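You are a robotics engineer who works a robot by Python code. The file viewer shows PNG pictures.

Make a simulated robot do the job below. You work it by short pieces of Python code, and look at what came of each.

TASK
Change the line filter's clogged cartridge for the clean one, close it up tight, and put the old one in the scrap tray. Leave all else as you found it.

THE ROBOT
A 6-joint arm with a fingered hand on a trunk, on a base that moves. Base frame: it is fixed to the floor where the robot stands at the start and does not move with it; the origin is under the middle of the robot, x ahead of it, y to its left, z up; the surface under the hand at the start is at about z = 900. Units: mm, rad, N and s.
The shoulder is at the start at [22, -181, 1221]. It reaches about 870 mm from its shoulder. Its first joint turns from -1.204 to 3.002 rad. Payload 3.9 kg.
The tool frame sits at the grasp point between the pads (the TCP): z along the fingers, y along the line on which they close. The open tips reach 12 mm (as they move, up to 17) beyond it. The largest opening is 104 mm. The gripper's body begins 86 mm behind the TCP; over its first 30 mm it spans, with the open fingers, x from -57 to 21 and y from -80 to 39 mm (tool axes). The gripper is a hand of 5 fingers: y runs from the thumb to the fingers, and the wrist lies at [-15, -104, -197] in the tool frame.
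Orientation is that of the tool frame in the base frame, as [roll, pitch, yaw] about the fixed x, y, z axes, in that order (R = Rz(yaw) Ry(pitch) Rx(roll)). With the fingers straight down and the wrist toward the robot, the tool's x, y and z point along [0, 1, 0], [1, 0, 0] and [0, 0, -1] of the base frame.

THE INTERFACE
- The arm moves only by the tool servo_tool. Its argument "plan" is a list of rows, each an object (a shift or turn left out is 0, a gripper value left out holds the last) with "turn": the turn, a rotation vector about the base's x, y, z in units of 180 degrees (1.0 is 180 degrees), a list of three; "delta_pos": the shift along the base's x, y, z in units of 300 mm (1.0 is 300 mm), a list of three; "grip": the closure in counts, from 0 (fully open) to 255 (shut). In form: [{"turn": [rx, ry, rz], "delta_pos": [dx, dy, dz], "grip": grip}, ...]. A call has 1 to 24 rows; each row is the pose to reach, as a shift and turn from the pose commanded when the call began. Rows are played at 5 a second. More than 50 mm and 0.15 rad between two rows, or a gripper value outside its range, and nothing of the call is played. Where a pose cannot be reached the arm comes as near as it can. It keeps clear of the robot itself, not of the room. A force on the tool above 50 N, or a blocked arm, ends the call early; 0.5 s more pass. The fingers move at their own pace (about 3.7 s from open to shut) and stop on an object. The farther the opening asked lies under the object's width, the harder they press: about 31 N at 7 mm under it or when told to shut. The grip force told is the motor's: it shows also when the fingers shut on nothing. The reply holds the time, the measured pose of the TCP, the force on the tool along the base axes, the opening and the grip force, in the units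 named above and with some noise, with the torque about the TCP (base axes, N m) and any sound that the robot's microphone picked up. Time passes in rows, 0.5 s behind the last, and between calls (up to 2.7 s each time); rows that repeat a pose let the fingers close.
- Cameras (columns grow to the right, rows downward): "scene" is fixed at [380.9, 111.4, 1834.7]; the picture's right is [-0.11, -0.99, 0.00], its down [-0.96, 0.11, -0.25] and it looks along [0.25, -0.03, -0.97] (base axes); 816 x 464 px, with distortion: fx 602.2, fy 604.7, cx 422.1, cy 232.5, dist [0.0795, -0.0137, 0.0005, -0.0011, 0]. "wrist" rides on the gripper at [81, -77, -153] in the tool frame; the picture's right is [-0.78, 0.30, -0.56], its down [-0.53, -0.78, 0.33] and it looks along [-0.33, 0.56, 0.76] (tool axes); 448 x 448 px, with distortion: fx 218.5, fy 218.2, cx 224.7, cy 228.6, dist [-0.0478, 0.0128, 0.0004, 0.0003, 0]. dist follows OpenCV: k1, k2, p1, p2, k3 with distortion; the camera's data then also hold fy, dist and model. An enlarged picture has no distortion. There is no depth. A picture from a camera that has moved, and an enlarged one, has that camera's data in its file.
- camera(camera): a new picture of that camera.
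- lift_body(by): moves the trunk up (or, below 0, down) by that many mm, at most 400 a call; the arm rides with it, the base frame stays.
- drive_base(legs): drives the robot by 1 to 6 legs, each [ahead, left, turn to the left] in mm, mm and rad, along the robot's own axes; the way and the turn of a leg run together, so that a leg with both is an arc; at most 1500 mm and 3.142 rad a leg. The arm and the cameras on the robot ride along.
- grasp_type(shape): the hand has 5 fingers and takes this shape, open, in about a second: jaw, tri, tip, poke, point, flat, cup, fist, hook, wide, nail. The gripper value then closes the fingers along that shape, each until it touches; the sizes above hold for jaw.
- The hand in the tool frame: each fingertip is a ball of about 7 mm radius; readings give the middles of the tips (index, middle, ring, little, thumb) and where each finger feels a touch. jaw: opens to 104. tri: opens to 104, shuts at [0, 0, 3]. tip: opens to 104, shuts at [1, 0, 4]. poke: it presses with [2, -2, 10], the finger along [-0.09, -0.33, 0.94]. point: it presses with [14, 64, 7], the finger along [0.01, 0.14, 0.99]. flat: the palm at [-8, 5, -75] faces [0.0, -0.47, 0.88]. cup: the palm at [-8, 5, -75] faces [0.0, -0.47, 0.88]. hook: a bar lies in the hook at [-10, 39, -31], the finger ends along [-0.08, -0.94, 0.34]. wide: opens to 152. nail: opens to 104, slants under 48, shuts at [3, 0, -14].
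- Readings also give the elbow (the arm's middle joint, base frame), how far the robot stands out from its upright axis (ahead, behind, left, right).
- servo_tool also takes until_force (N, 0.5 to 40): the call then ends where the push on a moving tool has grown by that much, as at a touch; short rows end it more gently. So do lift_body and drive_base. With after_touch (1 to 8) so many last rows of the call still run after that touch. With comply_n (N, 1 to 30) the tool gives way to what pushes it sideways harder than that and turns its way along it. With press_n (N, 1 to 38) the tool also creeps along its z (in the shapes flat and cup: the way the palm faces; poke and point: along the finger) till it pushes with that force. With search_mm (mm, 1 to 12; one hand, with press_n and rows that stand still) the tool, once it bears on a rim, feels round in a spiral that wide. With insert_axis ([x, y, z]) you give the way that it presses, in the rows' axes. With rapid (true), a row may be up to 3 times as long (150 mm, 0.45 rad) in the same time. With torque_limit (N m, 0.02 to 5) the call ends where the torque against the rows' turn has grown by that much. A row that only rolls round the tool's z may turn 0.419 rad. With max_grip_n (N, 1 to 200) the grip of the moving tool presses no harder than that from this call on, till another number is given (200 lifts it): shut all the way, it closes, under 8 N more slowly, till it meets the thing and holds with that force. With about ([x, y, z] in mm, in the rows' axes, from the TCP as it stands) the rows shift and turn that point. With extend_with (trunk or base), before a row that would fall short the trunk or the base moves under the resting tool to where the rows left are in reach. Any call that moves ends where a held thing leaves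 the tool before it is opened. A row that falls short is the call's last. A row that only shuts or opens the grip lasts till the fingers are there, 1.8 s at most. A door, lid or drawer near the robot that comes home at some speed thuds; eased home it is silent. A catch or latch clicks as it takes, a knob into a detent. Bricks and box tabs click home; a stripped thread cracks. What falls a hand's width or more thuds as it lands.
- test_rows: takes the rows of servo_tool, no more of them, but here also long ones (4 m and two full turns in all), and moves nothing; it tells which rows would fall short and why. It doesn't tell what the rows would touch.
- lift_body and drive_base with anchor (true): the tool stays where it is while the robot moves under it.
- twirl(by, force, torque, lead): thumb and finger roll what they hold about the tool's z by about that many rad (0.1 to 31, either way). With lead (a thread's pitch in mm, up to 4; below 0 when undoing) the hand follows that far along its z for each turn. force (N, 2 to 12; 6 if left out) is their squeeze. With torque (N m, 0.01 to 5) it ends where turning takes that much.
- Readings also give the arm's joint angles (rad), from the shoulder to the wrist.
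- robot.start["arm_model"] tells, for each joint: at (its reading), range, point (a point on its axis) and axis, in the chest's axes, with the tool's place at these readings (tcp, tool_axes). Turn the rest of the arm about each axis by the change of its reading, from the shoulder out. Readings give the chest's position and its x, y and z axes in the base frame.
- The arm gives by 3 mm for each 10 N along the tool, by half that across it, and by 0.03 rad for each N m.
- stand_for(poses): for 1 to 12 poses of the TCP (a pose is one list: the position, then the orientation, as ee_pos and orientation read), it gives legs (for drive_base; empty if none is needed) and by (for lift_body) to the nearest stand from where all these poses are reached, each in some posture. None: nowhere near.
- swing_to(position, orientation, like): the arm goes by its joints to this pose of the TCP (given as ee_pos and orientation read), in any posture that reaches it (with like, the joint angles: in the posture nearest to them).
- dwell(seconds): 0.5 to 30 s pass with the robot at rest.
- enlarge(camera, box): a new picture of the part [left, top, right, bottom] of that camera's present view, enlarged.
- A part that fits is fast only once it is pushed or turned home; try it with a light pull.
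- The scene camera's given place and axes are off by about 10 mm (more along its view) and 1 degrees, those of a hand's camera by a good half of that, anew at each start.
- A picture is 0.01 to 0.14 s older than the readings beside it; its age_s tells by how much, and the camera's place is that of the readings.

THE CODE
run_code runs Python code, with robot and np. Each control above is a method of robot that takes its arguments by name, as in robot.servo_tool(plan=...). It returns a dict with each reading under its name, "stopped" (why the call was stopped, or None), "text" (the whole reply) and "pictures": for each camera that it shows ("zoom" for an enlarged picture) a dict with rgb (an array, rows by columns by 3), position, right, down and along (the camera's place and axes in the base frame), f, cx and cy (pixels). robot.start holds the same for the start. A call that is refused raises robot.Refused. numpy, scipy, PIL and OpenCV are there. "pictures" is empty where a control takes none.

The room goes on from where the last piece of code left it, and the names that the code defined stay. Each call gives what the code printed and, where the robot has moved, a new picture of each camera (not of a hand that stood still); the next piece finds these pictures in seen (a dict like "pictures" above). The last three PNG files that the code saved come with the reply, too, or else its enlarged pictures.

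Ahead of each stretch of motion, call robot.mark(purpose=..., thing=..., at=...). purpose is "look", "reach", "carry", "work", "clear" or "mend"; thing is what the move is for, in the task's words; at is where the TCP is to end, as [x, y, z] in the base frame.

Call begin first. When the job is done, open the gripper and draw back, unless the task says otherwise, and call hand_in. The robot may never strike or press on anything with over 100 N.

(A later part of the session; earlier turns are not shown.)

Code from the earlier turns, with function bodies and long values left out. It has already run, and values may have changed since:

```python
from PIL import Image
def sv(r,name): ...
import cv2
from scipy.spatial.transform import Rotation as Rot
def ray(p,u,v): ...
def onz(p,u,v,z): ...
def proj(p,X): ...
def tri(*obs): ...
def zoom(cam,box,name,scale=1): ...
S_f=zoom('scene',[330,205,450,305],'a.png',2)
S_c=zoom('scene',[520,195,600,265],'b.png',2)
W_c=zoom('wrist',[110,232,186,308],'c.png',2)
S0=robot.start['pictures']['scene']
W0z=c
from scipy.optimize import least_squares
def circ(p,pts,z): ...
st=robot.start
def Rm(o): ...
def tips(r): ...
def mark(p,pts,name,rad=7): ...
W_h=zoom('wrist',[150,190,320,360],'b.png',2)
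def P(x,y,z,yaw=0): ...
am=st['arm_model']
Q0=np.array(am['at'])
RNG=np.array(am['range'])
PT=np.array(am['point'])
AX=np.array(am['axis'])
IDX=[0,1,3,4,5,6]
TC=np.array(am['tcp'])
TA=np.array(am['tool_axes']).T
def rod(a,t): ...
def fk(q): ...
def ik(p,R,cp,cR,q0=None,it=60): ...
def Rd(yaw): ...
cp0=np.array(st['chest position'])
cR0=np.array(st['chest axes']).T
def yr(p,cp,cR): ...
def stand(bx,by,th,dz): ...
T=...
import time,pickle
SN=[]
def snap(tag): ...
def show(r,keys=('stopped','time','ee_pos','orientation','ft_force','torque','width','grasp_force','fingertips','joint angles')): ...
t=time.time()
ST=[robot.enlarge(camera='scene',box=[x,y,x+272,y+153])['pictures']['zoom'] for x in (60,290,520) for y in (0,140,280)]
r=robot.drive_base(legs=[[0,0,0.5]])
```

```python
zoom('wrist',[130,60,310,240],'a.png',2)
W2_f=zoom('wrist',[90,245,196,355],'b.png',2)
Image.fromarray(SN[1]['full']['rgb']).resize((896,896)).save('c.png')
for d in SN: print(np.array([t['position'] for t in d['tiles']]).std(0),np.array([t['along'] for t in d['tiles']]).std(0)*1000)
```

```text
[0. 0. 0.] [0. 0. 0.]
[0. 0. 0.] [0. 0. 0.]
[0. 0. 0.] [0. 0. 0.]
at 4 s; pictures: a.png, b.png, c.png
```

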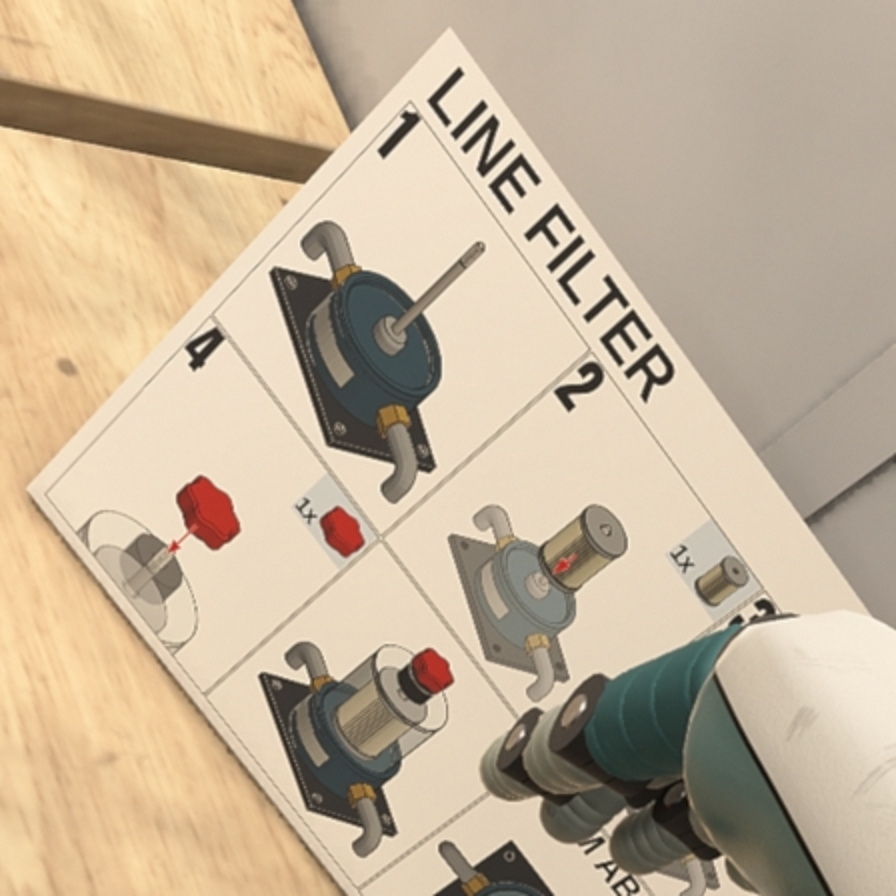

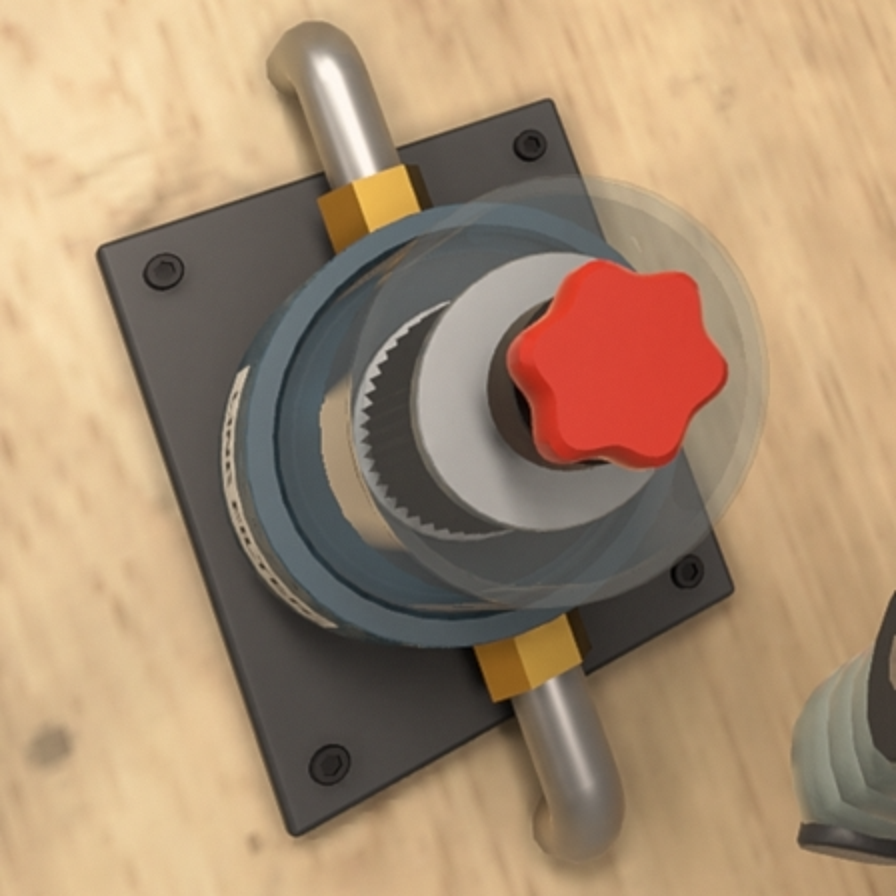

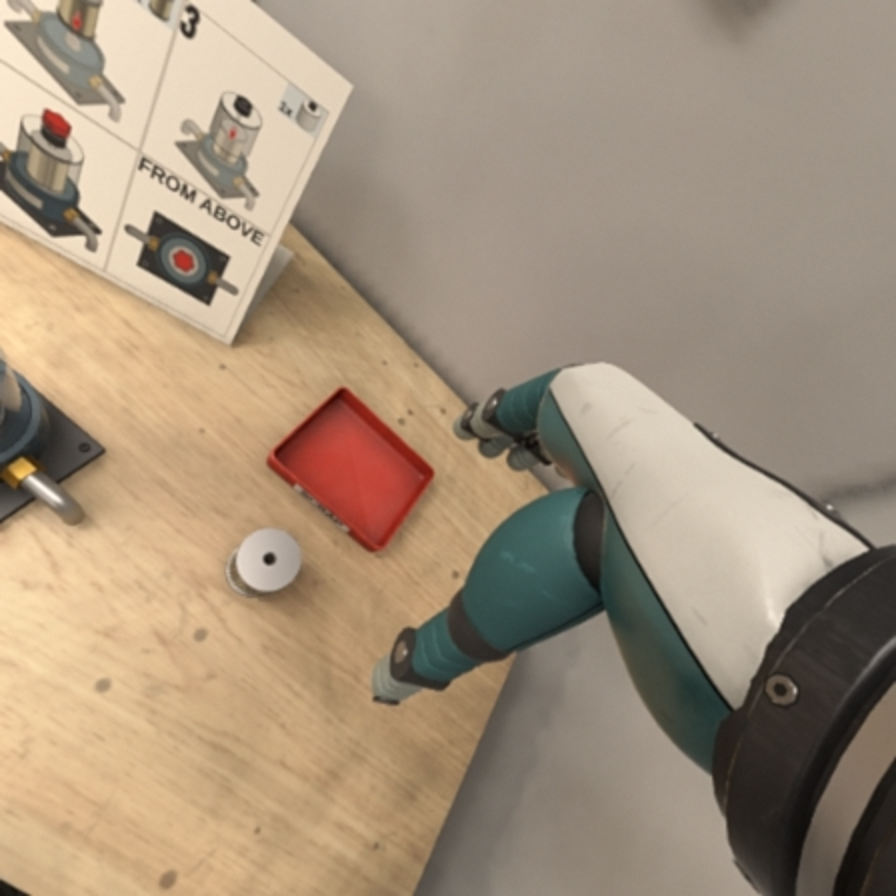

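```python
def Rc(p): 
    M=np.array([p['right'],p['down'],p['along']]).T;u,s,vt=np.linalg.svd(M);return u@vt
GX=np.arange(280,950,.7);GY=np.arange(-520,650,.7)
GG=np.stack([*np.meshgrid(GX,GY,indexing='ij'),np.full((len(GX),len(GY)),900.)],-1)
def ortho(tiles):
    out=np.zeros(GG.shape[:2],np.float32);best=np.zeros(GG.shape[:2],np.float32);wood=np.zeros(GG.shape[:2],bool)
    for p in tiles:
        c=(GG-p['position'])@Rc(p)
        u=(c[...,0]/c[...,2]*p['f']+p['cx']).astype(np.float32);v=(c[...,1]/c[...,2]*p['f']+p['cy']).astype(np.float32)
        h,w=p['rgb'].shape[:2]
        m=np.minimum(np.minimum(u,w-1-u),np.minimum(v,h-1-v))*(c[...,2]>0)
        im=cv2.remap(p['rgb'],u,v,cv2.INTER_LINEAR,borderMode=cv2.BORDER_REPLICATE)
        hsv=cv2.cvtColor(im,cv2.COLOR_RGB2HSV)
        wd=(hsv[...,0]>10)&(hsv[...,0]<26)&(hsv[...,1]>45)&(hsv[...,1]<140)&(hsv[...,2]>90)
        g=np.log(im.astype(np.float32).mean(2)+5);g=cv2.GaussianBlur(g,(0,0),1.5)-cv2.GaussianBlur(g,(0,0),8)
        s=m>best;out[s]=g[s];best[s]=m[s];wood[s]=wd[s]
    wood=cv2.morphologyEx(wood.astype(np.uint8),cv2.MORPH_CLOSE,np.ones((7,7),np.uint8))
    wood=cv2.erode(wood,np.ones((25,25),np.uint8))>0
    return out*wood,wood
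V=[{'tag':'scene','tiles':ST,'full':S0}]+SN
MT={}
def match(i,j,h=36,s=50):
    for d in (V[i],V[j]):
        if 'o' not in d: d['o'],d['m']=ortho(d['tiles'])
    A,B=V[i],V[j];res=[]
    for a in range(h+s,len(GX)-h-s,40):
        for b in range(h+s,len(GY)-h-s,40):
            if A['m'][a-h:a+h+1,b-h:b+h+1].mean()<.95 or B['m'][a-h:a+h+1,b-h:b+h+1].mean()<.8: continue
            c=cv2.matchTemplate(B['o'][a-h-s:a+h+s+1,b-h-s:b+h+s+1],A['o'][a-h:a+h+1,b-h:b+h+1],cv2.TM_CCOEFF_NORMED)
            k=np.unravel_index(c.argmax(),c.shape)
            if c[k]<.72 or min(k)==0 or max(k)==2*s: continue
            f=lambda l,m,r:.5*(l-r)/(l-2*m+r)
            da=k[0]-s+f(c[k[0]-1,k[1]],c[k],c[k[0]+1,k[1]]);db=k[1]-s+f(c[k[0],k[1]-1],c[k],c[k[0],k[1]+1])
            Xa=GG[a,b];Xb=Xa+[da*.7,db*.7,0]
            res.append(np.r_[(Xa-A['full']['position'])@Rc(A['full']),(Xb-B['full']['position'])@Rc(B['full'])])
    MT[i,j]=np.array(res).reshape(-1,6);return len(res)
for i in range(4):
    for j in range(i+1,4): print(i,j,match(i,j))
def campose(x,i):
    p=V[i]['full'];R=Rc(p);o=np.array(p['position'])
    if i==0: return o+x[6:9],R@Rot.from_rotvec(x[9:12]/1000).as_matrix()
    e=x[13+6*(i-1):19+6*(i-1)]
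    return o+R@x[0:3]+e[:3],Rot.from_rotvec(e[3:]/1000).as_matrix()@R@Rot.from_rotvec(x[3:6]/1000).as_matrix()
EXTRA=[]
def resid(x,data=False):
    C=[campose(x,i) for i in range(len(V))];rs=[]
    for (i,j),M in MT.items():
        if not len(M): continue
        P=[]
        for k,dd in ((i,M[:,:3]),(j,M[:,3:])):
            o,R=C[k];d=dd@R.T;P.append(o+d*((900+x[12]-o[2])/d[:,2:]))
        rs.append((P[0]-P[1])[:,:2].ravel())
    rs=np.concatenate(rs)
    if data: return rs
    rs=rs/.6;rs=np.sign(rs)*np.sqrt(np.log1p(rs**2))
    pri=np.r_[[4]*3,[10]*3,[10]*3,[17]*3,5,([.4]*3+[1]*3)*(len(V)-1)]
    return np.r_[rs,x/pri,np.concatenate([f(x) for f in EXTRA]+[[]])]
def solve():
    global CAL
    r=least_squares(resid,np.zeros(13+6*(len(V)-1)));CAL=r.x
    sd=np.sqrt(np.diag(np.linalg.inv(r.jac.T@r.jac)))
    print('cal',CAL[:13],'\nsd ',sd[:13],'\nviews',CAL[13:].reshape(-1,6),'med',np.median(np.abs(resid(CAL,True))))
solve()
def cor(p):
    q=dict(p);R=Rc(p);o=np.array(p['position'])
    if o[2]>1800: o=o+CAL[6:9];R=R@Rot.from_rotvec(CAL[9:12]/1000).as_matrix()
    else: o=o+R@CAL[:3];R=R@Rot.from_rotvec(CAL[3:6]/1000).as_matrix()
    q['position']=o;q['right'],q['down'],q['along']=R.T;return q
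def rep():
    print('hole top',tri((cor(S_c),882,400),(cor(W_c),510,407)))
    B=[tri((cor(S_f),*a),(cor(W2_f),*b)) for a,b in [((479,148),(530,144)),((1204,241),(688,571)),((389,690),(164,271)),((1132,787),(330,764))]]
    print(B,np.mean([b[0] for b in B],0))
    print('knob',tri((cor(S_f),754,226),(cor(W2_f),622,361)))
rep()
```

```text
0 1 68
0 2 87
0 3 118
1 2 121
1 3 35
2 3 51
cal [  1.01   1.37  -1.56  -1.84 -15.24   3.5    6.7   -5.06  -5.21   5.6
   5.37 -11.48  -0.74] 
sd  [2.9  2.7  2.58 3.32 2.48 4.43 2.52 2.56 3.72 2.16 2.05 5.55 3.25] 
views [[-0.15  0.44  0.11  0.11  0.12 -0.17]
 [ 0.11 -0.43  0.01  0.34 -0.41 -0.78]
 [ 0.04 -0.   -0.1  -0.47  0.18  0.97]] med 0.10353485745584834
hole top (array([ 607.79, -135.85,  966.8 ]), [0.2, 0.2])
[(array([661.58, 180.82, 910.9 ]), [0.1, 0.1]), (array([633.7 ,  58.33, 908.42]), [0.1, 0.1]), (array([569.7 , 202.82, 905.92]), [0.0, 0.0]), (array([540.68,  80.12, 907.61]), [0.1, 0.1])] [601.41 130.52 908.21]
knob (array([ 603.87,  130.38, 1050.27]), [0.4, 0.4])
at 4 s; pictures: none, as the robot has not moved
```

```python
def knobfit(p,z):
    im=p['rgb'].astype(int);m=((im[...,0]>1.6*im[...,1])&(im[...,0]>90)).astype(np.uint8)
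    cs,_=cv2.findContours(m,cv2.RETR_EXTERNAL,cv2.CHAIN_APPROX_NONE);c=max(cs,key=cv2.contourArea)[::4,0]
    P=np.array([onz(p,u,v,z)[:2] for u,v in c])
    def f(q):
        d=P-q[:2];a=np.arctan2(d[:,1],d[:,0]);return np.linalg.norm(d,axis=1)-q[2]-q[3]*np.cos(6*a)-q[4]*np.sin(6*a)
    q=least_squares(f,[*P.mean(0),20,0,0]).x
    return q[:3],np.hypot(q[3],q[4]),'valley',(np.arctan2(q[4],q[3])/6+np.pi/6)%(np.pi/3)
print(knobfit(cor(S_f),1045));print(knobfit(cor(W2_f),1045))
def circz(p,pts,c):
    r=least_squares(lambda q:[np.linalg.norm(onz(p,u,v,q[0])[:2]-c)-q[1] for u,v in pts],[1000,30]);return r.x,np.abs(r.fun).max()
AXF=np.array([603,130.5]);w=cor(W2_f)
print('bowl top',circz(w,[(560,175),(769,380),(560,609),(350,400),(420,235),(710,235),(710,530)],AXF))
print('cart top',circz(w,[(555,253),(416,390),(555,530),(460,290),(460,490),(640,485)],AXF))
print('head top',circz(w,[(480,203),(245,430),(450,648),(310,275),(310,590)],AXF))
print('boss bottom',circz(w,[(488,385),(505,330),(545,302),(505,440),(555,469)],AXF))
cp=np.array(r['chest position']);cR=np.array(r['chest axes']).T
q=None
for y in np.arange(-1.4,2.3,.3):
    q,c,m,e=ik([603,130,1042],Rd(y),cp,cR,q);print(round(y,1),c,q,round(m.min(),2),e)
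```

```text
(array([603.94, 130.72,  19.9 ]), np.float64(1.7661897679834915), 'valley', np.float64(0.8212175776978472))
(array([604.55, 129.48,  20.55]), np.float64(1.8331593827053398), 'valley', np.float64(0.8120124356993172))
bowl top (array([1018.74,   44.42]), np.float64(0.934213341550219))
cart top (array([1007.69,   29.02]), np.float64(0.9101839553643316))
head top (array([942.64,  52.36]), np.float64(0.8492870219035851))
boss bottom (array([1018.18,   17.61]), np.float64(0.7191236369681846))
-1.4 True [ 1.08 -0.27  0.    0.53 -0.71 -1.95  2.  ] 0.06 [ 313.31   64.45 1216.95]
-1.1 True [ 0.92 -0.3   0.    0.82 -0.84 -1.86  1.64] 0.11 [ 287.9    59.1  1173.22]
-0.8 True [ 0.81 -0.31  0.    1.04 -0.87 -1.74  1.3 ] 0.09 [ 265.79   52.43 1143.55]
-0.5 True [ 0.72 -0.31  0.    1.22 -0.82 -1.62  0.98] 0.09 [ 249.27   43.82 1122.28]
-0.2 True [ 0.65 -0.29  0.    1.37 -0.69 -1.54  0.66] 0.11 [ 240.83   32.54 1107.08]
0.1 True [ 0.62 -0.25  0.    1.49 -0.48 -1.51  0.36] 0.15 [ 242.12   17.49 1096.55]
0.4 True [ 0.61 -0.18  0.    1.56 -0.24 -1.52  0.08] 0.22 [ 252.85   -1.81 1090.45]
0.7 True [ 0.62 -0.1   0.    1.58  0.03 -1.57 -0.17] 0.31 [ 270.69  -23.65 1089.92]
1.0 True [ 0.66 -0.01  0.    1.55  0.28 -1.63 -0.4 ] 0.38 [ 292.41  -43.51 1096.53]
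1.3 True [ 0.72  0.05  0.    1.47  0.5  -1.69 -0.64] 0.31 [ 315.2   -55.98 1111.02]
1.6 True [ 0.81  0.09  0.    1.32  0.66 -1.78 -0.9 ] 0.23 [ 337.2   -57.85 1133.41]
1.9 True [ 0.92  0.1   0.    1.11  0.74 -1.87 -1.19] 0.14 [ 357.48  -49.37 1164.5 ]
2.2 True [ 1.07  0.08  0.    0.82  0.73 -1.94 -1.52] 0.07 [ 375.79  -32.72 1209.05]
at 4 s; pictures: none, as the robot has not moved
```

```python
last=r
def G(w): return int(np.clip(round(255*(1-w/104)),0,255))
def yawof(r):
    R=Rm(r['orientation']);return np.arctan2(R[1,1],R[0,1])
def brief(r):
    skip=('elbow','trunk','robot x','stands','chest','shape','joint')
    print('\n'.join(l for l in r['text'].split('\n') if not l.startswith(skip)),'| yaw %.3f'%yawof(r))
def row(d=(0,0,0),t=(0,0,0),g=None):
    o={'delta_pos':[float(v)/300 for v in d],'turn':[float(v)/np.pi for v in t]}
    if g is not None:o['grip']=int(g)
    return o
def servo(plan,quiet=False,**k):
    global last
    last=robot.servo_tool(plan=plan,**k)
    if not quiet: brief(last)
    return last
def path(pts,yaw=None,g=None,step=35,astep=.13,R=None,gfrom=0):
    p0=np.array(last['ee_pos']);P=np.array([p0]+[np.array(p,float) for p in pts])
    s=np.r_[0,np.cumsum(np.linalg.norm(np.diff(P,axis=0),axis=1))]
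    if yaw is not None: R=Rd(yaw)
    rv=np.zeros(3) if R is None else Rot.from_matrix(R@Rm(last['orientation']).T).as_rotvec()
    n=int(max(2,np.ceil(1.3*max(s[-1]/step,np.linalg.norm(rv)/astep))))
    t=np.arange(1,n+1)/n;u=t-.3*np.sin(2*np.pi*t)/(2*np.pi)
    return [row(np.array([np.interp(a*s[-1],s,P[:,k]) for k in range(3)])-p0,rv*a,g if a>=gfrom else None) for a in u]
robot.mark(purpose='reach',thing="line filter's knob",at=[603,130,1048])
last=robot.grasp_type(shape='tip');brief(last)
servo(path([[603,130,1085]],-.23,G(58)))
d=snap('above knob');V.append(d)
for i in range(4): print(match(i,4))
solve();rep()
W3=zoom('wrist',[130,210,270,350],'a.png',2);mark(cor(W3),tips(last),'b.png')
```

```text
time: 4.9
ee_pos: [596.5, 134.2, 1246.5]
orientation: [3.139, -0.001, 2.066]
ft_force: [0.0, 0.5, -0.4]
torque: [0.02, -0.01, 0.01]
width: 97.5
grasp_force: 0.1
fingertips: [[-0.1, 57.9, 1.8], [-8.9, -3.4, -44.5], [-24.7, -6.9, -50.4], [-37.1, -9.1, -55.6], [0.2, -58.9, 2.2]] | yaw 0.495
time: 7.3
ee_pos: [598.3, 130.1, 1123.5]
orientation: [-3.141, -0.004, 1.506]
ft_force: [0.0, -0.5, -0.5]
torque: [-0.03, 0.01, 0.0]
width: 56.5
grasp_force: 0.0
fingertips: [[0.0, 36.4, 4.5], [-9.1, -3.8, -47.2], [-24.9, -6.9, -55.7], [-37.7, -8.0, -62.0], [0.1, -36.4, 3.4]]
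out of reach, approached as far as the arm can: row 6 (row 6: the arm would meet the robot's body; short by 4.0 mm and 0.017 rad) | yaw -0.065
82
49
56
108
cal [  4.22   0.77   0.08  -4.17 -12.33   7.25   8.36  -5.81  -2.13   7.18
   6.92  -6.55  -2.57] 
sd  [1.92 1.43 2.36 1.38 1.16 1.51 1.63 1.4  3.13 1.64 1.23 1.81 3.04] 
views [[-0.04  0.51 -0.27  0.58  0.19 -0.35]
 [ 0.01 -0.33  0.24  0.8  -0.58 -0.96]
 [ 0.08  0.03 -0.02 -0.31  0.21  0.95]
 [-0.07 -0.2   0.07 -1.07  0.2   0.32]] med 0.10836361893889546
hole top (array([ 611.27, -139.93,  963.86]), [0.3, 0.3])
[(array([666.32, 178.59, 910.01]), [0.1, 0.1]), (array([637.73,  55.7 , 907.4 ]), [0.0, 0.0]), (array([573.75, 200.95, 907.2 ]), [0.0, 0.0]), (array([544.38,  78.09, 906.64]), [0.1, 0.1])] [605.55 128.33 907.81]
knob (array([ 607.8 ,  128.3 , 1050.28]), [0.5, 0.5])
at 7 s; pictures: scene, wrist, a.png, b.png
```

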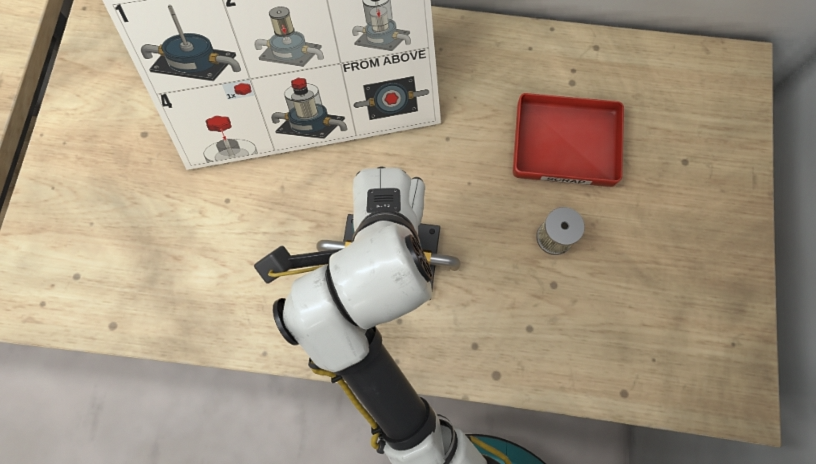

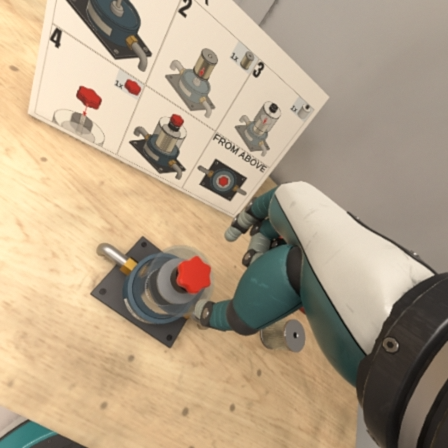

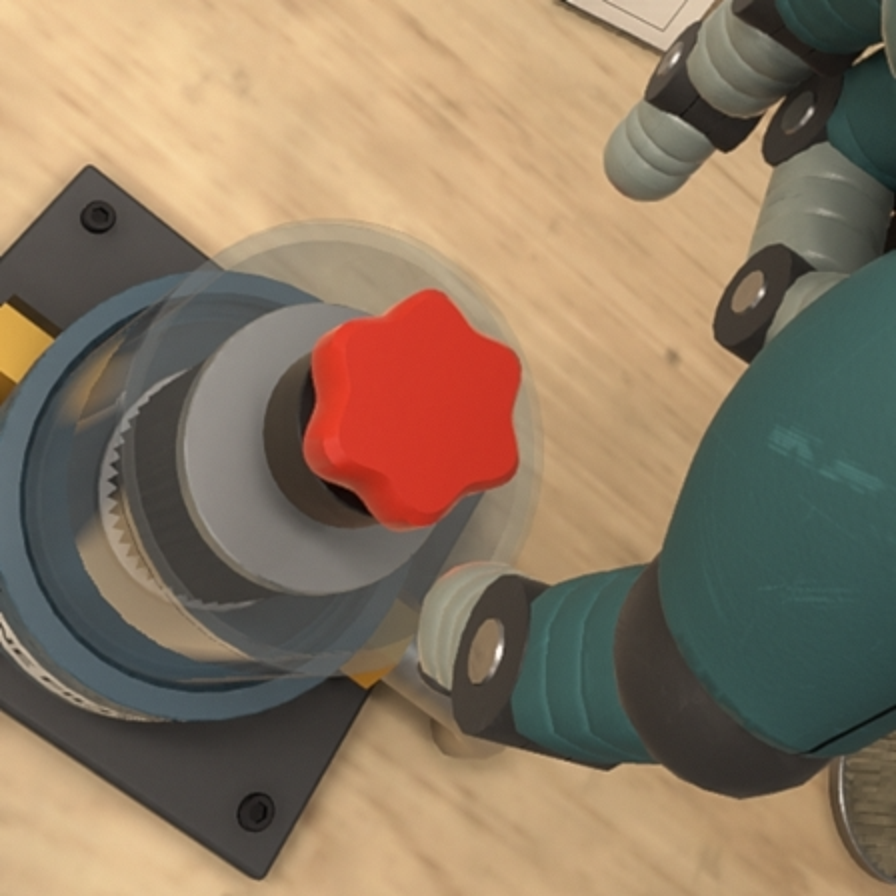

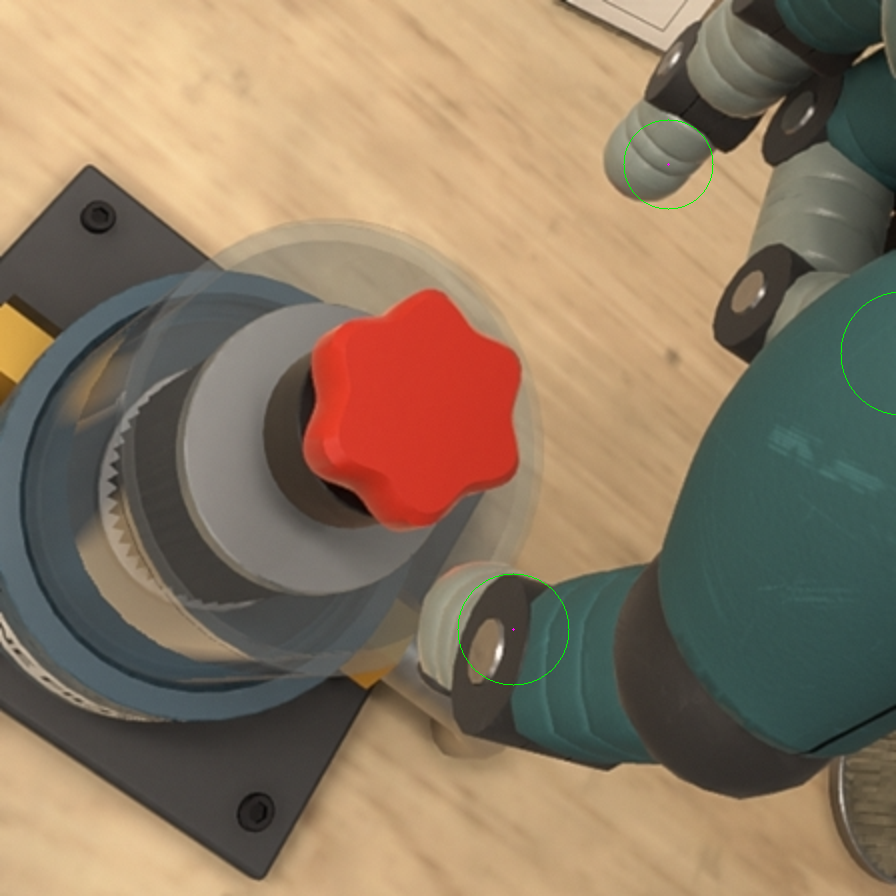

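```python
print(last['joint angles'],last['chest position'])
Wi=zoom('wrist',[215,215,255,255],'a.png',1);mark(cor(Wi),tips(last),'a.png')
Wt=zoom('wrist',[185,290,230,335],'b.png',1);mark(cor(Wt),tips(last),'b.png')
R4=last
p0=np.array(last['ee_pos']);y0=yawof(last)
tgt=np.array([605,129,1048])
print(robot.test_rows(plan=[row(tgt-p0,[0,0,y-y0]) for y in (.8,.6,.4,.2,.1,0,-.1,-.23)])['text'])
print(robot.test_rows(plan=[row(tgt-p0,[0,0,y-y0]) for y in (.8,1.2,1.6,1.87,2.1,2.3)])['text'])
print(robot.stand_for(poses=[P(*tgt,y) for y in (-.25,.3,.8,1.4,1.9)]+[P(605,129,1180,.5),P(760,-175,955,0),P(495,-15,990,.5)]))
```

```text
[0.773, -0.304, 0.0, 1.494, -0.627, -1.7, 0.447] [-22.9, -14.0, 1339.6]
would fall short: row 8 (row 8: the arm would meet the robot's body; short by 0.0 mm and 0.157 rad; another posture of the arm reaches the last pose; with extend_with the robot looks for a place from which the rows are in reach)
fingertips at the last pose, as now bent (base frame): [[641.0, 121.0, 1043.0], [600.0, 122.0, 1094.0], [593.0, 107.0, 1102.0], [590.0, 95.0, 1109.0], [570.0, 138.0, 1044.0]]
every row is in reach
fingertips at the last pose, as now bent (base frame): [[582.0, 157.0, 1043.0], [615.0, 133.0, 1094.0], [629.0, 141.0, 1102.0], [639.0, 148.0, 1109.0], [631.0, 102.0, 1044.0]]
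{'stopped': None, 'text': 'legs: [[0.0, -75.0, 0.0], [0.0, 0.0, 0.262]]\nby: 0.0', 'legs': [[0.0, -75.0, 0.0], [0.0, 0.0, 0.262]], 'by': 0.0, 'pictures': {}}
at 7 s; pictures: scene, wrist, a.png, b.png
```

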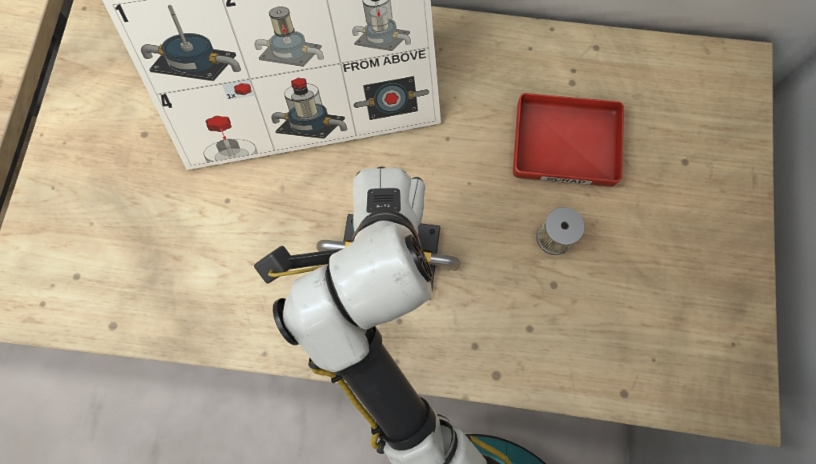

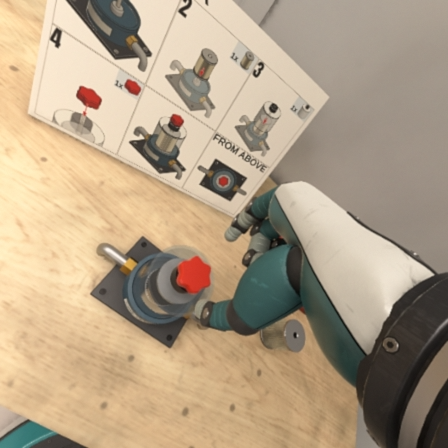

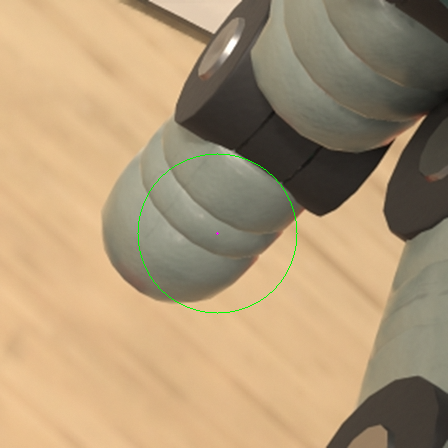

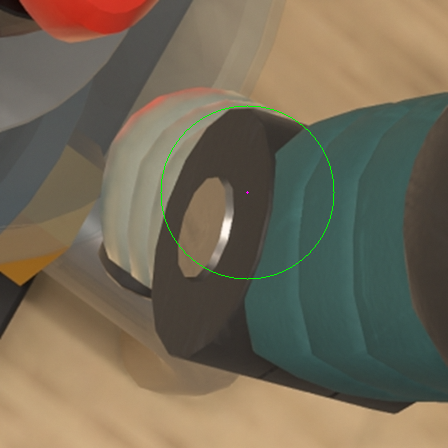

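```python
FT=[(Wi,tips(R4)[0],180,224),(Wt,tips(R4)[4],197,183),(W_h,tips(st)[0],435,128),(W_h,tips(st)[1],502,172),(W_h,tips(st)[2],574,205),(W_h,tips(st)[4],243,781)]
def corx(p,x):
    q=dict(p);R=Rc(p);o=np.array(p['position'])+R@x[:3];R=R@Rot.from_rotvec(x[3:6]/1000).as_matrix()
    q['position']=o;q['right'],q['down'],q['along']=R.T;return q
def ftres(x):
    out=[]
    for p,X,u,v in FT:
        q=corx(p,x);out.append((proj(q,X)[0]-[u,v])*((X-q['position'])@q['along'])/q['f']/.6)
    return np.concatenate(out)
EXTRA.append(ftres);solve();rep();print(ftres(CAL)*.6)
servo(path([[605,130,1072]],.817,G(58)))
d=snap('above knob2');V.append(d)
for i in range(5): print(match(i,5))
solve();rep();print(ftres(CAL)*.6)
W4=zoom('wrist',[160,210,290,340],'a.png',2)
print(knobfit(cor(W4),1045),knobfit(cor(W3),1045))
```

```text
cal [  5.85   1.13  -0.24  -4.66 -12.34   7.52   8.9   -6.91  -1.1    6.71
   7.26  -6.07  -1.52] 
sd  [0.32 0.36 0.85 1.21 1.12 1.32 1.42 1.05 1.06 1.59 1.17 1.55 1.08] 
views [[-0.02  0.53 -0.26  0.63  0.13 -0.32]
 [ 0.06 -0.31  0.23  0.84 -0.63 -0.94]
 [-0.19 -0.04  0.01 -0.29  0.52  0.87]
 [ 0.13 -0.17  0.03 -1.16 -0.03  0.28]] med 0.10785472446468702
hole top (array([ 611.34, -141.41,  964.37]), [0.3, 0.3])
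[(array([665.52, 177.04, 914.39]), [0.2, 0.2]), (array([637.99,  54.36, 908.37]), [0.3, 0.3]), (array([575.58, 200.35, 900.02]), [0.2, 0.2]), (array([544.85,  76.64, 906.25]), [0.1, 0.1])] [605.98 127.1  907.26]
knob (array([ 607.99,  127.01, 1051.78]), [0.3, 0.3])
[ 1.57  0.34  2.42  0.18 -0.77  0.07 -0.65  0.06 -0.64 -0.45 -1.62 -0.02]
time: 9.8
ee_pos: [605.1, 130.6, 1071.8]
orientation: [-3.141, 0.001, 2.384]
ft_force: [0.8, 0.5, 0.5]
torque: [-0.01, 0.01, 0.03]
width: 56.5
grasp_force: 0.1
fingertips: [[0.0, 36.4, 4.5], [-9.1, -3.8, -47.2], [-24.9, -6.9, -55.7], [-37.7, -8.0, -62.0], [0.1, -36.4, 3.4]] | yaw 0.813
89
17
18
131
53
cal [  5.69   0.85  -0.72  -5.45 -11.79   7.77   8.88  -6.05  -0.22   6.52
   7.77  -5.44  -2.  ] 
sd  [0.29 0.32 0.71 1.07 0.89 1.21 1.24 0.95 0.96 1.37 1.07 1.43 0.96] 
views [[-0.02  0.44 -0.48  0.79  0.15 -0.27]
 [ 0.09 -0.36  0.17  0.99 -0.61 -0.87]
 [ 0.03  0.31 -0.18  0.05  0.47  0.98]
 [ 0.24 -0.07 -0.2  -0.45 -0.26  0.41]
 [-0.36 -0.3   0.7  -0.97 -0.61 -0.23]] med 0.11075843432161037
hole top (array([ 611.24, -141.28,  964.28]), [0.3, 0.3])
[(array([664.59, 177.08, 917.13]), [0.0, 0.0]), (array([637.07,  54.84, 911.16]), [0.1, 0.1]), (array([573.4 , 199.62, 911.41]), [0.3, 0.3]), (array([544.18,  77.18, 909.62]), [0.1, 0.1])] [604.81 127.18 912.33]
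knob (array([ 607.14,  127.35, 1054.37]), [0.5, 0.5])
[ 1.61  0.44  2.56  0.14 -0.74  0.2  -0.65  0.17 -0.67 -0.36 -1.44 -0.13]
(array([611.82, 127.97,  21.99]), np.float64(1.5771169641394582), 'valley', np.float64(0.811950514421939)) (array([608.87, 123.96,  21.51]), np.float64(1.6896802723643827), 'valley', np.float64(0.8157420551554777))
at 10 s; pictures: scene, wrist, a.png
```

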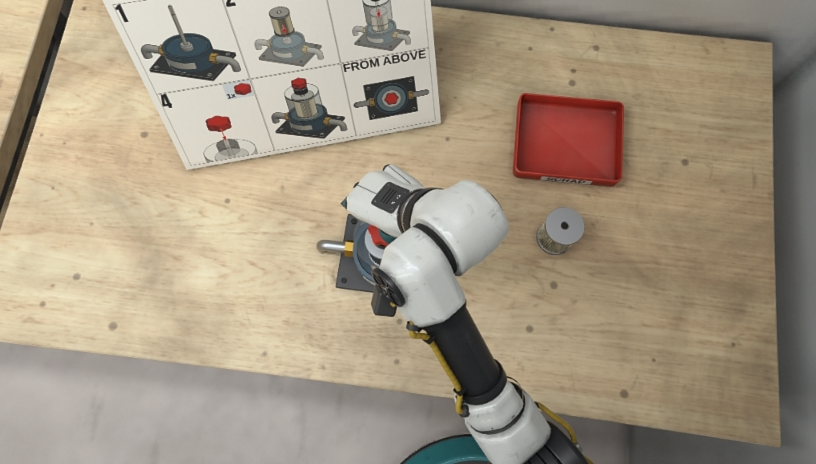

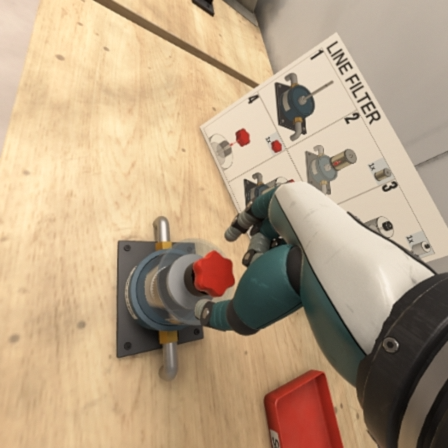

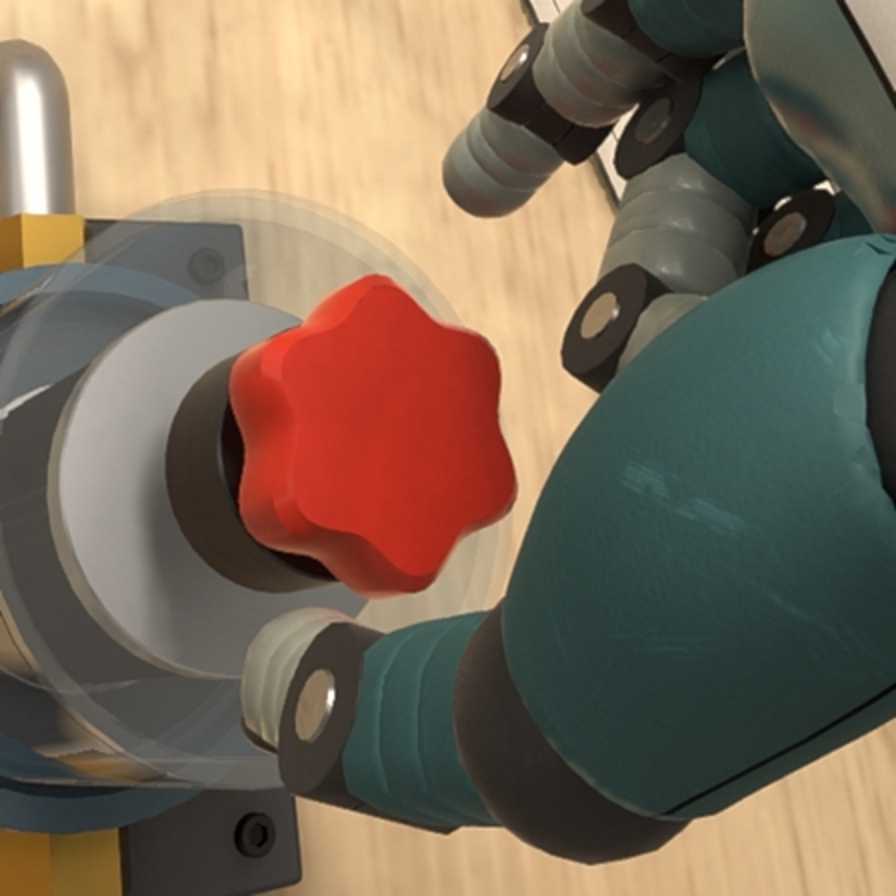

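```python
R5=last
for rr,p in ((st,W_h),(R4,Wi),(R4,W3),(R5,W4)):
    Rt=Rm(rr['orientation']);print((p['position']-rr['ee_pos'])@Rt,(Rt.T@Rc(p)).T.ravel()*100)
print(tri((cor(W3),424,396),(cor(W4),397,425),(cor(W2_f),622,361),(cor(S_f),754,226)))
print(tri((cor(W3),424,396),(cor(W4),397,425)))
for z in (1045,1048,1051,1054): print(z,knobfit(cor(W4),z)[0],knobfit(cor(W3),z)[0],knobfit(cor(W2_f),z)[0],knobfit(cor(S_f),z)[0])
print('bolt',tri((cor(W3),98,216),(cor(W4),206,265),(cor(W2_f),530,144),(cor(S_f),479,148)))
print('bolt',tri((cor(W4),256,835),(cor(W2_f),688,571),(cor(S_f),1204,241),(cor(W0z),63,183)))
print('bolt',tri((cor(W3),256,812),(cor(W2_f),330,764),(cor(S_f),1132,787)))
Wi2=zoom('wrist',[215,215,255,255],'a.png',1);mark(cor(Wi2),tips(last),'a.png')
```

```text
[  80.77  -75.83 -152.44] [-77.46  29.61 -55.89 -53.58 -77.67  33.11 -33.6   55.59  76.03]
[  83.79  -77.24 -153.12] [-77.62  29.61 -55.67 -53.44 -77.74  33.16 -33.46  55.49  76.16]
[  83.79  -77.24 -153.12] [-77.62  29.61 -55.67 -53.44 -77.74  33.16 -33.46  55.49  76.16]
[  81.91  -76.47 -150.74] [-77.61  29.62 -55.67 -53.51 -77.65  33.28 -33.37  55.62  76.11]
(array([ 606.63,  127.79, 1057.18]), [0.4, 0.5, 0.9, 0.4])
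(array([ 606.9 ,  128.17, 1057.38]), [0.1, 0.1])
1045 [611.82 127.97  21.99] [608.87 123.96  21.51] [609.15 126.    20.69] [608.37 127.81  20.04]
1048 [609.92 127.99  21.63] [607.83 125.1   21.24] [608.16 126.32  20.52] [607.54 127.72  19.96]
1051 [608.01 128.    21.26] [606.78 126.24  20.97] [607.17 126.64  20.34] [606.71 127.64  19.89]
1054 [606.1  128.01  20.9 ] [605.74 127.38  20.69] [606.18 126.96  20.17] [605.88 127.55  19.81]
bolt (array([667.5 , 177.91, 907.49]), [0.2, 0.7, 0.8, 0.1])
bolt (array([638.09,  54.68, 907.31]), [0.7, 0.7, 0.1, 0.1])
bolt (array([544.26,  77.08, 907.31]), [0.6, 0.4, 0.3])
at 10 s; pictures: a.png
```

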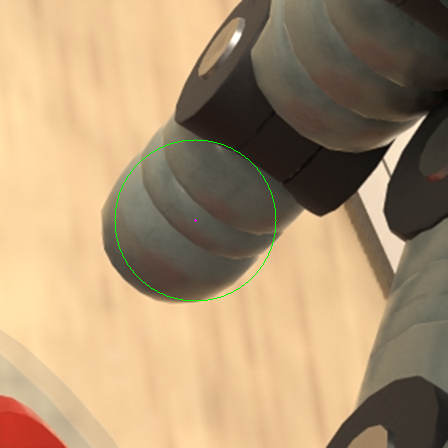

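```python
for rr,p in ((st,W_h),(R4,Wi),(R5,W4)):
    print(rr['pictures']['wrist']['position'],p['position'],rr['ee_pos'])
    cp=np.array(rr['chest position']);cR=np.array(rr['chest axes']).T
    x,Rx,_,_=fk(np.array(rr['joint angles']));print('  fk',cR@x+cp-rr['ee_pos'],Rot.from_matrix(cR@Rx@Rm(rr['orientation']).T).as_rotvec()*1000)
    Rt=Rm(rr['orientation']);print('  cam-derived tcp - reading',p['position']-Rt@[81,-77,-153]-rr['ee_pos'])
for p,e,o in ((SN[1]['full'],[588.5,-166.4,1245.0],[3.141,-0.001,1.57]),(SN[2]['full'],[596.4,134,1246.5],[3.139,-.001,2.068])):
    print(p['position']-Rm(o)@[81,-77,-153]-e)
```

```text
[ 511.6  -85.4 1283.9] [ 511.6  -85.4 1283.9] [587.2, -165.7, 1131.1]
  fk [-1.98  1.42  2.87] [-2.29 -1.9  -0.03]
  cam-derived tcp - reading [ 1.17 -0.22 -0.56]
Traceback (most recent call last):
  File "code16", line 2, in <module>
    print(rr['pictures']['wrist']['position'],p['position'],rr['ee_pos'])
          ~~~~~~~~~~~~~~^^^^^^^^^
KeyError: 'wrist'
at 10 s; pictures: none, as the robot has not moved
```

```python
for rr,p in ((st,W_h),(R4,Wi),(R5,W4),(r,SN[2]['full'])):
    print(p['position'],rr['ee_pos'])
    cp=np.array(rr['chest position']);cR=np.array(rr['chest axes']).T
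    x,Rx,_,_=fk(np.array(rr['joint angles']));print('  fk',cR@x+cp-rr['ee_pos'],Rot.from_matrix(cR@Rx@Rm(rr['orientation']).T).as_rotvec()*1000)
    Rt=Rm(rr['orientation']);print('  cam-derived tcp - reading',p['position']-Rt@[81,-77,-153]-rr['ee_pos'])
for p,e,o in ((SN[1]['full'],[588.5,-166.4,1245.0],[3.141,-0.001,1.57]),):
    print(p['position']-Rm(o)@[81,-77,-153]-e)
print(SN[4]['full']['position'],[t['position'] for t in SN[4]['tiles']],Wi2['position'],seen['wrist']['position'])
print(SN[3]['full']['position'],W3['position'])
```

```text
[ 511.6  -85.4 1283.9] [587.2, -165.7, 1131.1]
  fk [-1.98  1.42  2.87] [-2.29 -1.9  -0.03]
  cam-derived tcp - reading [ 1.17 -0.22 -0.56]
[ 526.7  218.1 1277. ] [598.3, 130.1, 1123.5]
  fk [-1.63  2.34  3.6 ] [-1.18 -2.   -1.05]
  cam-derived tcp - reading [-0.06  2.8   0.13]
[ 493.   131.5 1222.5] [605.1, 130.6, 1071.8]
  fk [-1.8   1.23  2.78] [-0.38 -4.07 -0.28]
  cam-derived tcp - reading [-0.29  1.01 -2.26]
[ 488.7  167.8 1398.7] [596.4, 134.0, 1246.5]
  fk [-2.77  0.57  1.74] [ 1.24 -0.99 -2.16]
  cam-derived tcp - reading [-1.11 -0.34 -0.68]
[-0.37 -0.21 -1.34]
[ 493.   131.5 1222.5] [array([ 493. ,  131.5, 1222.5]), array([ 493. ,  131.5, 1222.5]), array([ 493. ,  131.5, 1222.5]), array([ 493. ,  131.5, 1222.5]), array([ 493. ,  131.5, 1222.5]), array([ 493. ,  131.5, 1222.5]), array([ 493. ,  131.5, 1222.5]), array([ 493. ,  131.5, 1222.5])] [ 493.   131.5 1222.5] [ 493.   131.5 1222.5]
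[ 526.7  218.1 1277. ] [ 526.7  218.1 1277. ]
at 10 s; pictures: none, as the robot has not moved
```

```python
AXF=np.array([606.2,127.8])
robot.mark(purpose='reach',thing="line filter's knob",at=[*AXF,1054])
d=np.r_[AXF,1054.3]-np.array([605,130.3,1072])
servo([row(d*.5),row(d),row(d,g=G(24)),row(d)])
W5=zoom('wrist',[170,205,290,325],'a.png',2);print(W5['position']-Rm(last['orientation'])@[81,-77,-153])
print(knobfit(cor(W5),1052))
```

```text
time: 12.0
ee_pos: [604.3, 129.6, 1047.3]
orientation: [-3.137, -0.002, 2.385]
ft_force: [-2.7, 3.2, -3.3]
mean force: [-2.35, 1.25, -1.52]
torque: [0.03, 0.0, 0.03]
width: 29.1
grasp_force: 26.6
fingertips: [[1.1, 20.3, 4.7], [-8.9, -4.2, -55.7], [-25.3, -7.3, -63.2], [-35.9, -6.8, -69.0], [2.3, -23.5, 1.8]]
touch: [[0.1, 18.1, 1.2], -, -, -, [0.3, -20.4, -1.2]] | yaw 0.814
[ 604.45  130.89 1047.99]
(array([605.92, 131.46,  18.88]), np.float64(1.3597090613654503), 'valley', np.float64(0.9414444193286596))
at 12 s; pictures: scene, wrist, a.png
```

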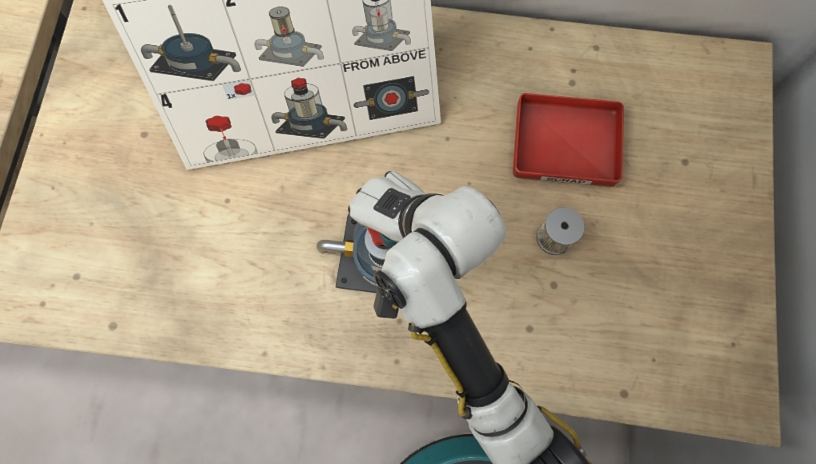

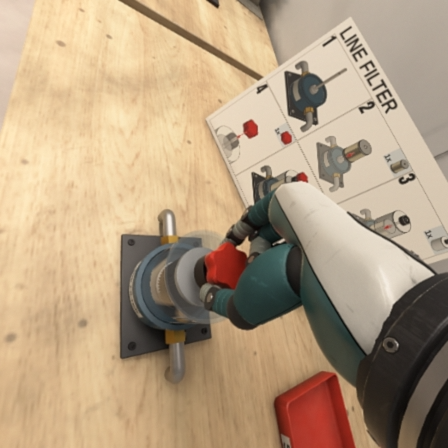

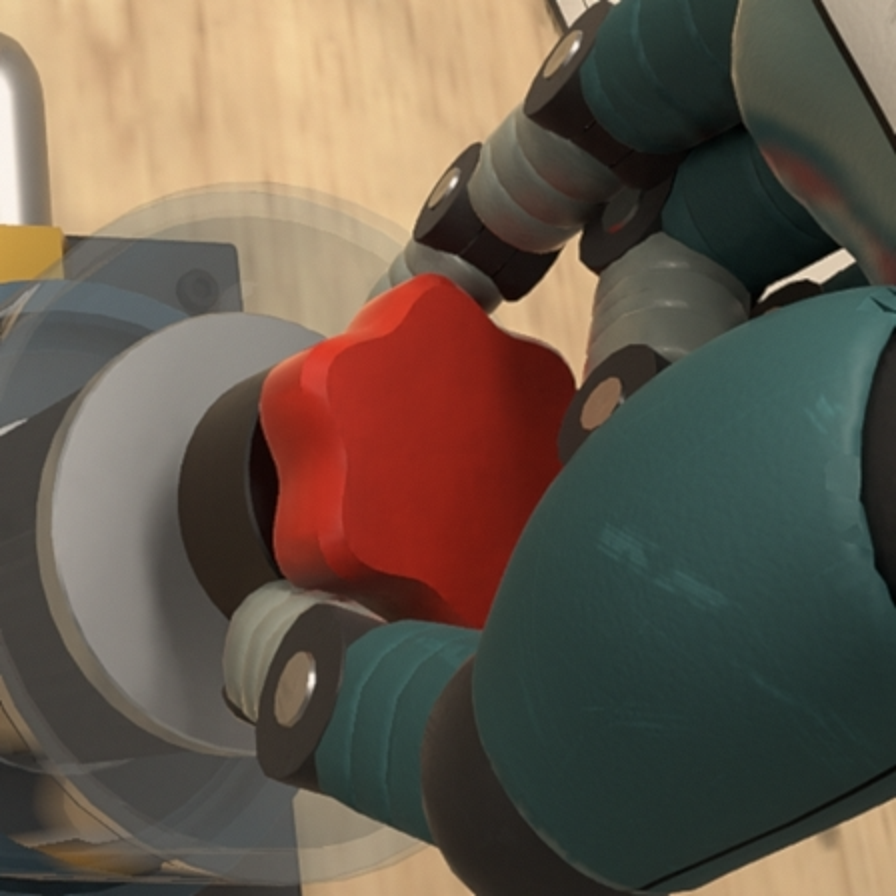

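```python
R6=last
RCT=Rm(R5['orientation']).T@Rc(W4)
def camtool(p):
    Rt=Rc(p)@RCT.T;return p['position']-Rt@[81,-77,-153],Rt
def tipsc(p,r):
    t,Rt=camtool(p);return t+np.array(r['fingertips'])@Rt.T
FT[:]=[(Wi,tipsc(Wi,R4)[0],180,224),(Wt,tipsc(Wt,R4)[4],197,183)]+[(W_h,tipsc(W_h,st)[k],u,v) for k,u,v in ((0,435,128),(1,502,172),(2,574,205),(4,243,781))]
solve();print(ftres(CAL)*.6)
print(tri((cor(W3),424,396),(cor(W4),397,425),(cor(W2_f),622,361),(cor(S_f),754,226)))
def overlay(p,circs,name):
    im=p['rgb'].copy();q=cor(p)
    for c in circs:
        a=np.linspace(0,2*np.pi,90);rr=c[3]+(0 if len(c)<5 else -c[4]*np.cos(6*(a-c[5])))
        X=np.c_[c[0]+rr*np.cos(a),c[1]+rr*np.sin(a),np.full(90,c[2])]
        for u,v in proj(q,X): cv2.circle(im,(int(round(u)),int(round(v))),1,(0,255,0),-1)
    Image.fromarray(im).save(name)
A=(605.8,128.3)
cs=[(*A,1057,18.8,1.8,.815),(*A,1046,20,1.8,.815),(*A,1038,17.6),(*A,1021,17.6),(*A,1010,29)]
overlay(W5,cs,'a.png');overlay(W4,cs,'b.png')
print(last['chest position'],R5['chest position'],last['joint angles'])
```

```text
cal [  5.45   0.36  -0.67  -5.29 -11.89   7.63   9.02  -5.67  -0.14   6.53
   7.62  -5.67  -2.1 ] 
sd  [0.29 0.32 0.71 1.07 0.89 1.21 1.24 0.95 0.96 1.37 1.07 1.43 0.96] 
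views [[-0.09  0.44 -0.48  0.79  0.25 -0.25]
 [ 0.03 -0.36  0.19  0.98 -0.52 -0.84]
 [ 0.07  0.26 -0.18  0.02  0.41  1.  ]
 [ 0.1   0.   -0.18 -0.4  -0.09  0.43]
 [-0.14 -0.34  0.67 -1.04 -0.73 -0.22]] med 0.10895700736364233
[-0.26  0.02  0.51  0.08  0.17  0.41  0.24  0.33  0.17 -0.25 -0.37 -0.57]
(array([ 606.86,  128.3 , 1056.95]), [0.5, 0.5, 0.9, 0.4])
[-22.3, -14.7, 1339.3] [-22.6, -14.5, 1339.6] [0.648, -0.065, 0.0, 1.588, 0.126, -1.618, -0.251]
at 12 s; pictures: a.png, b.png
```

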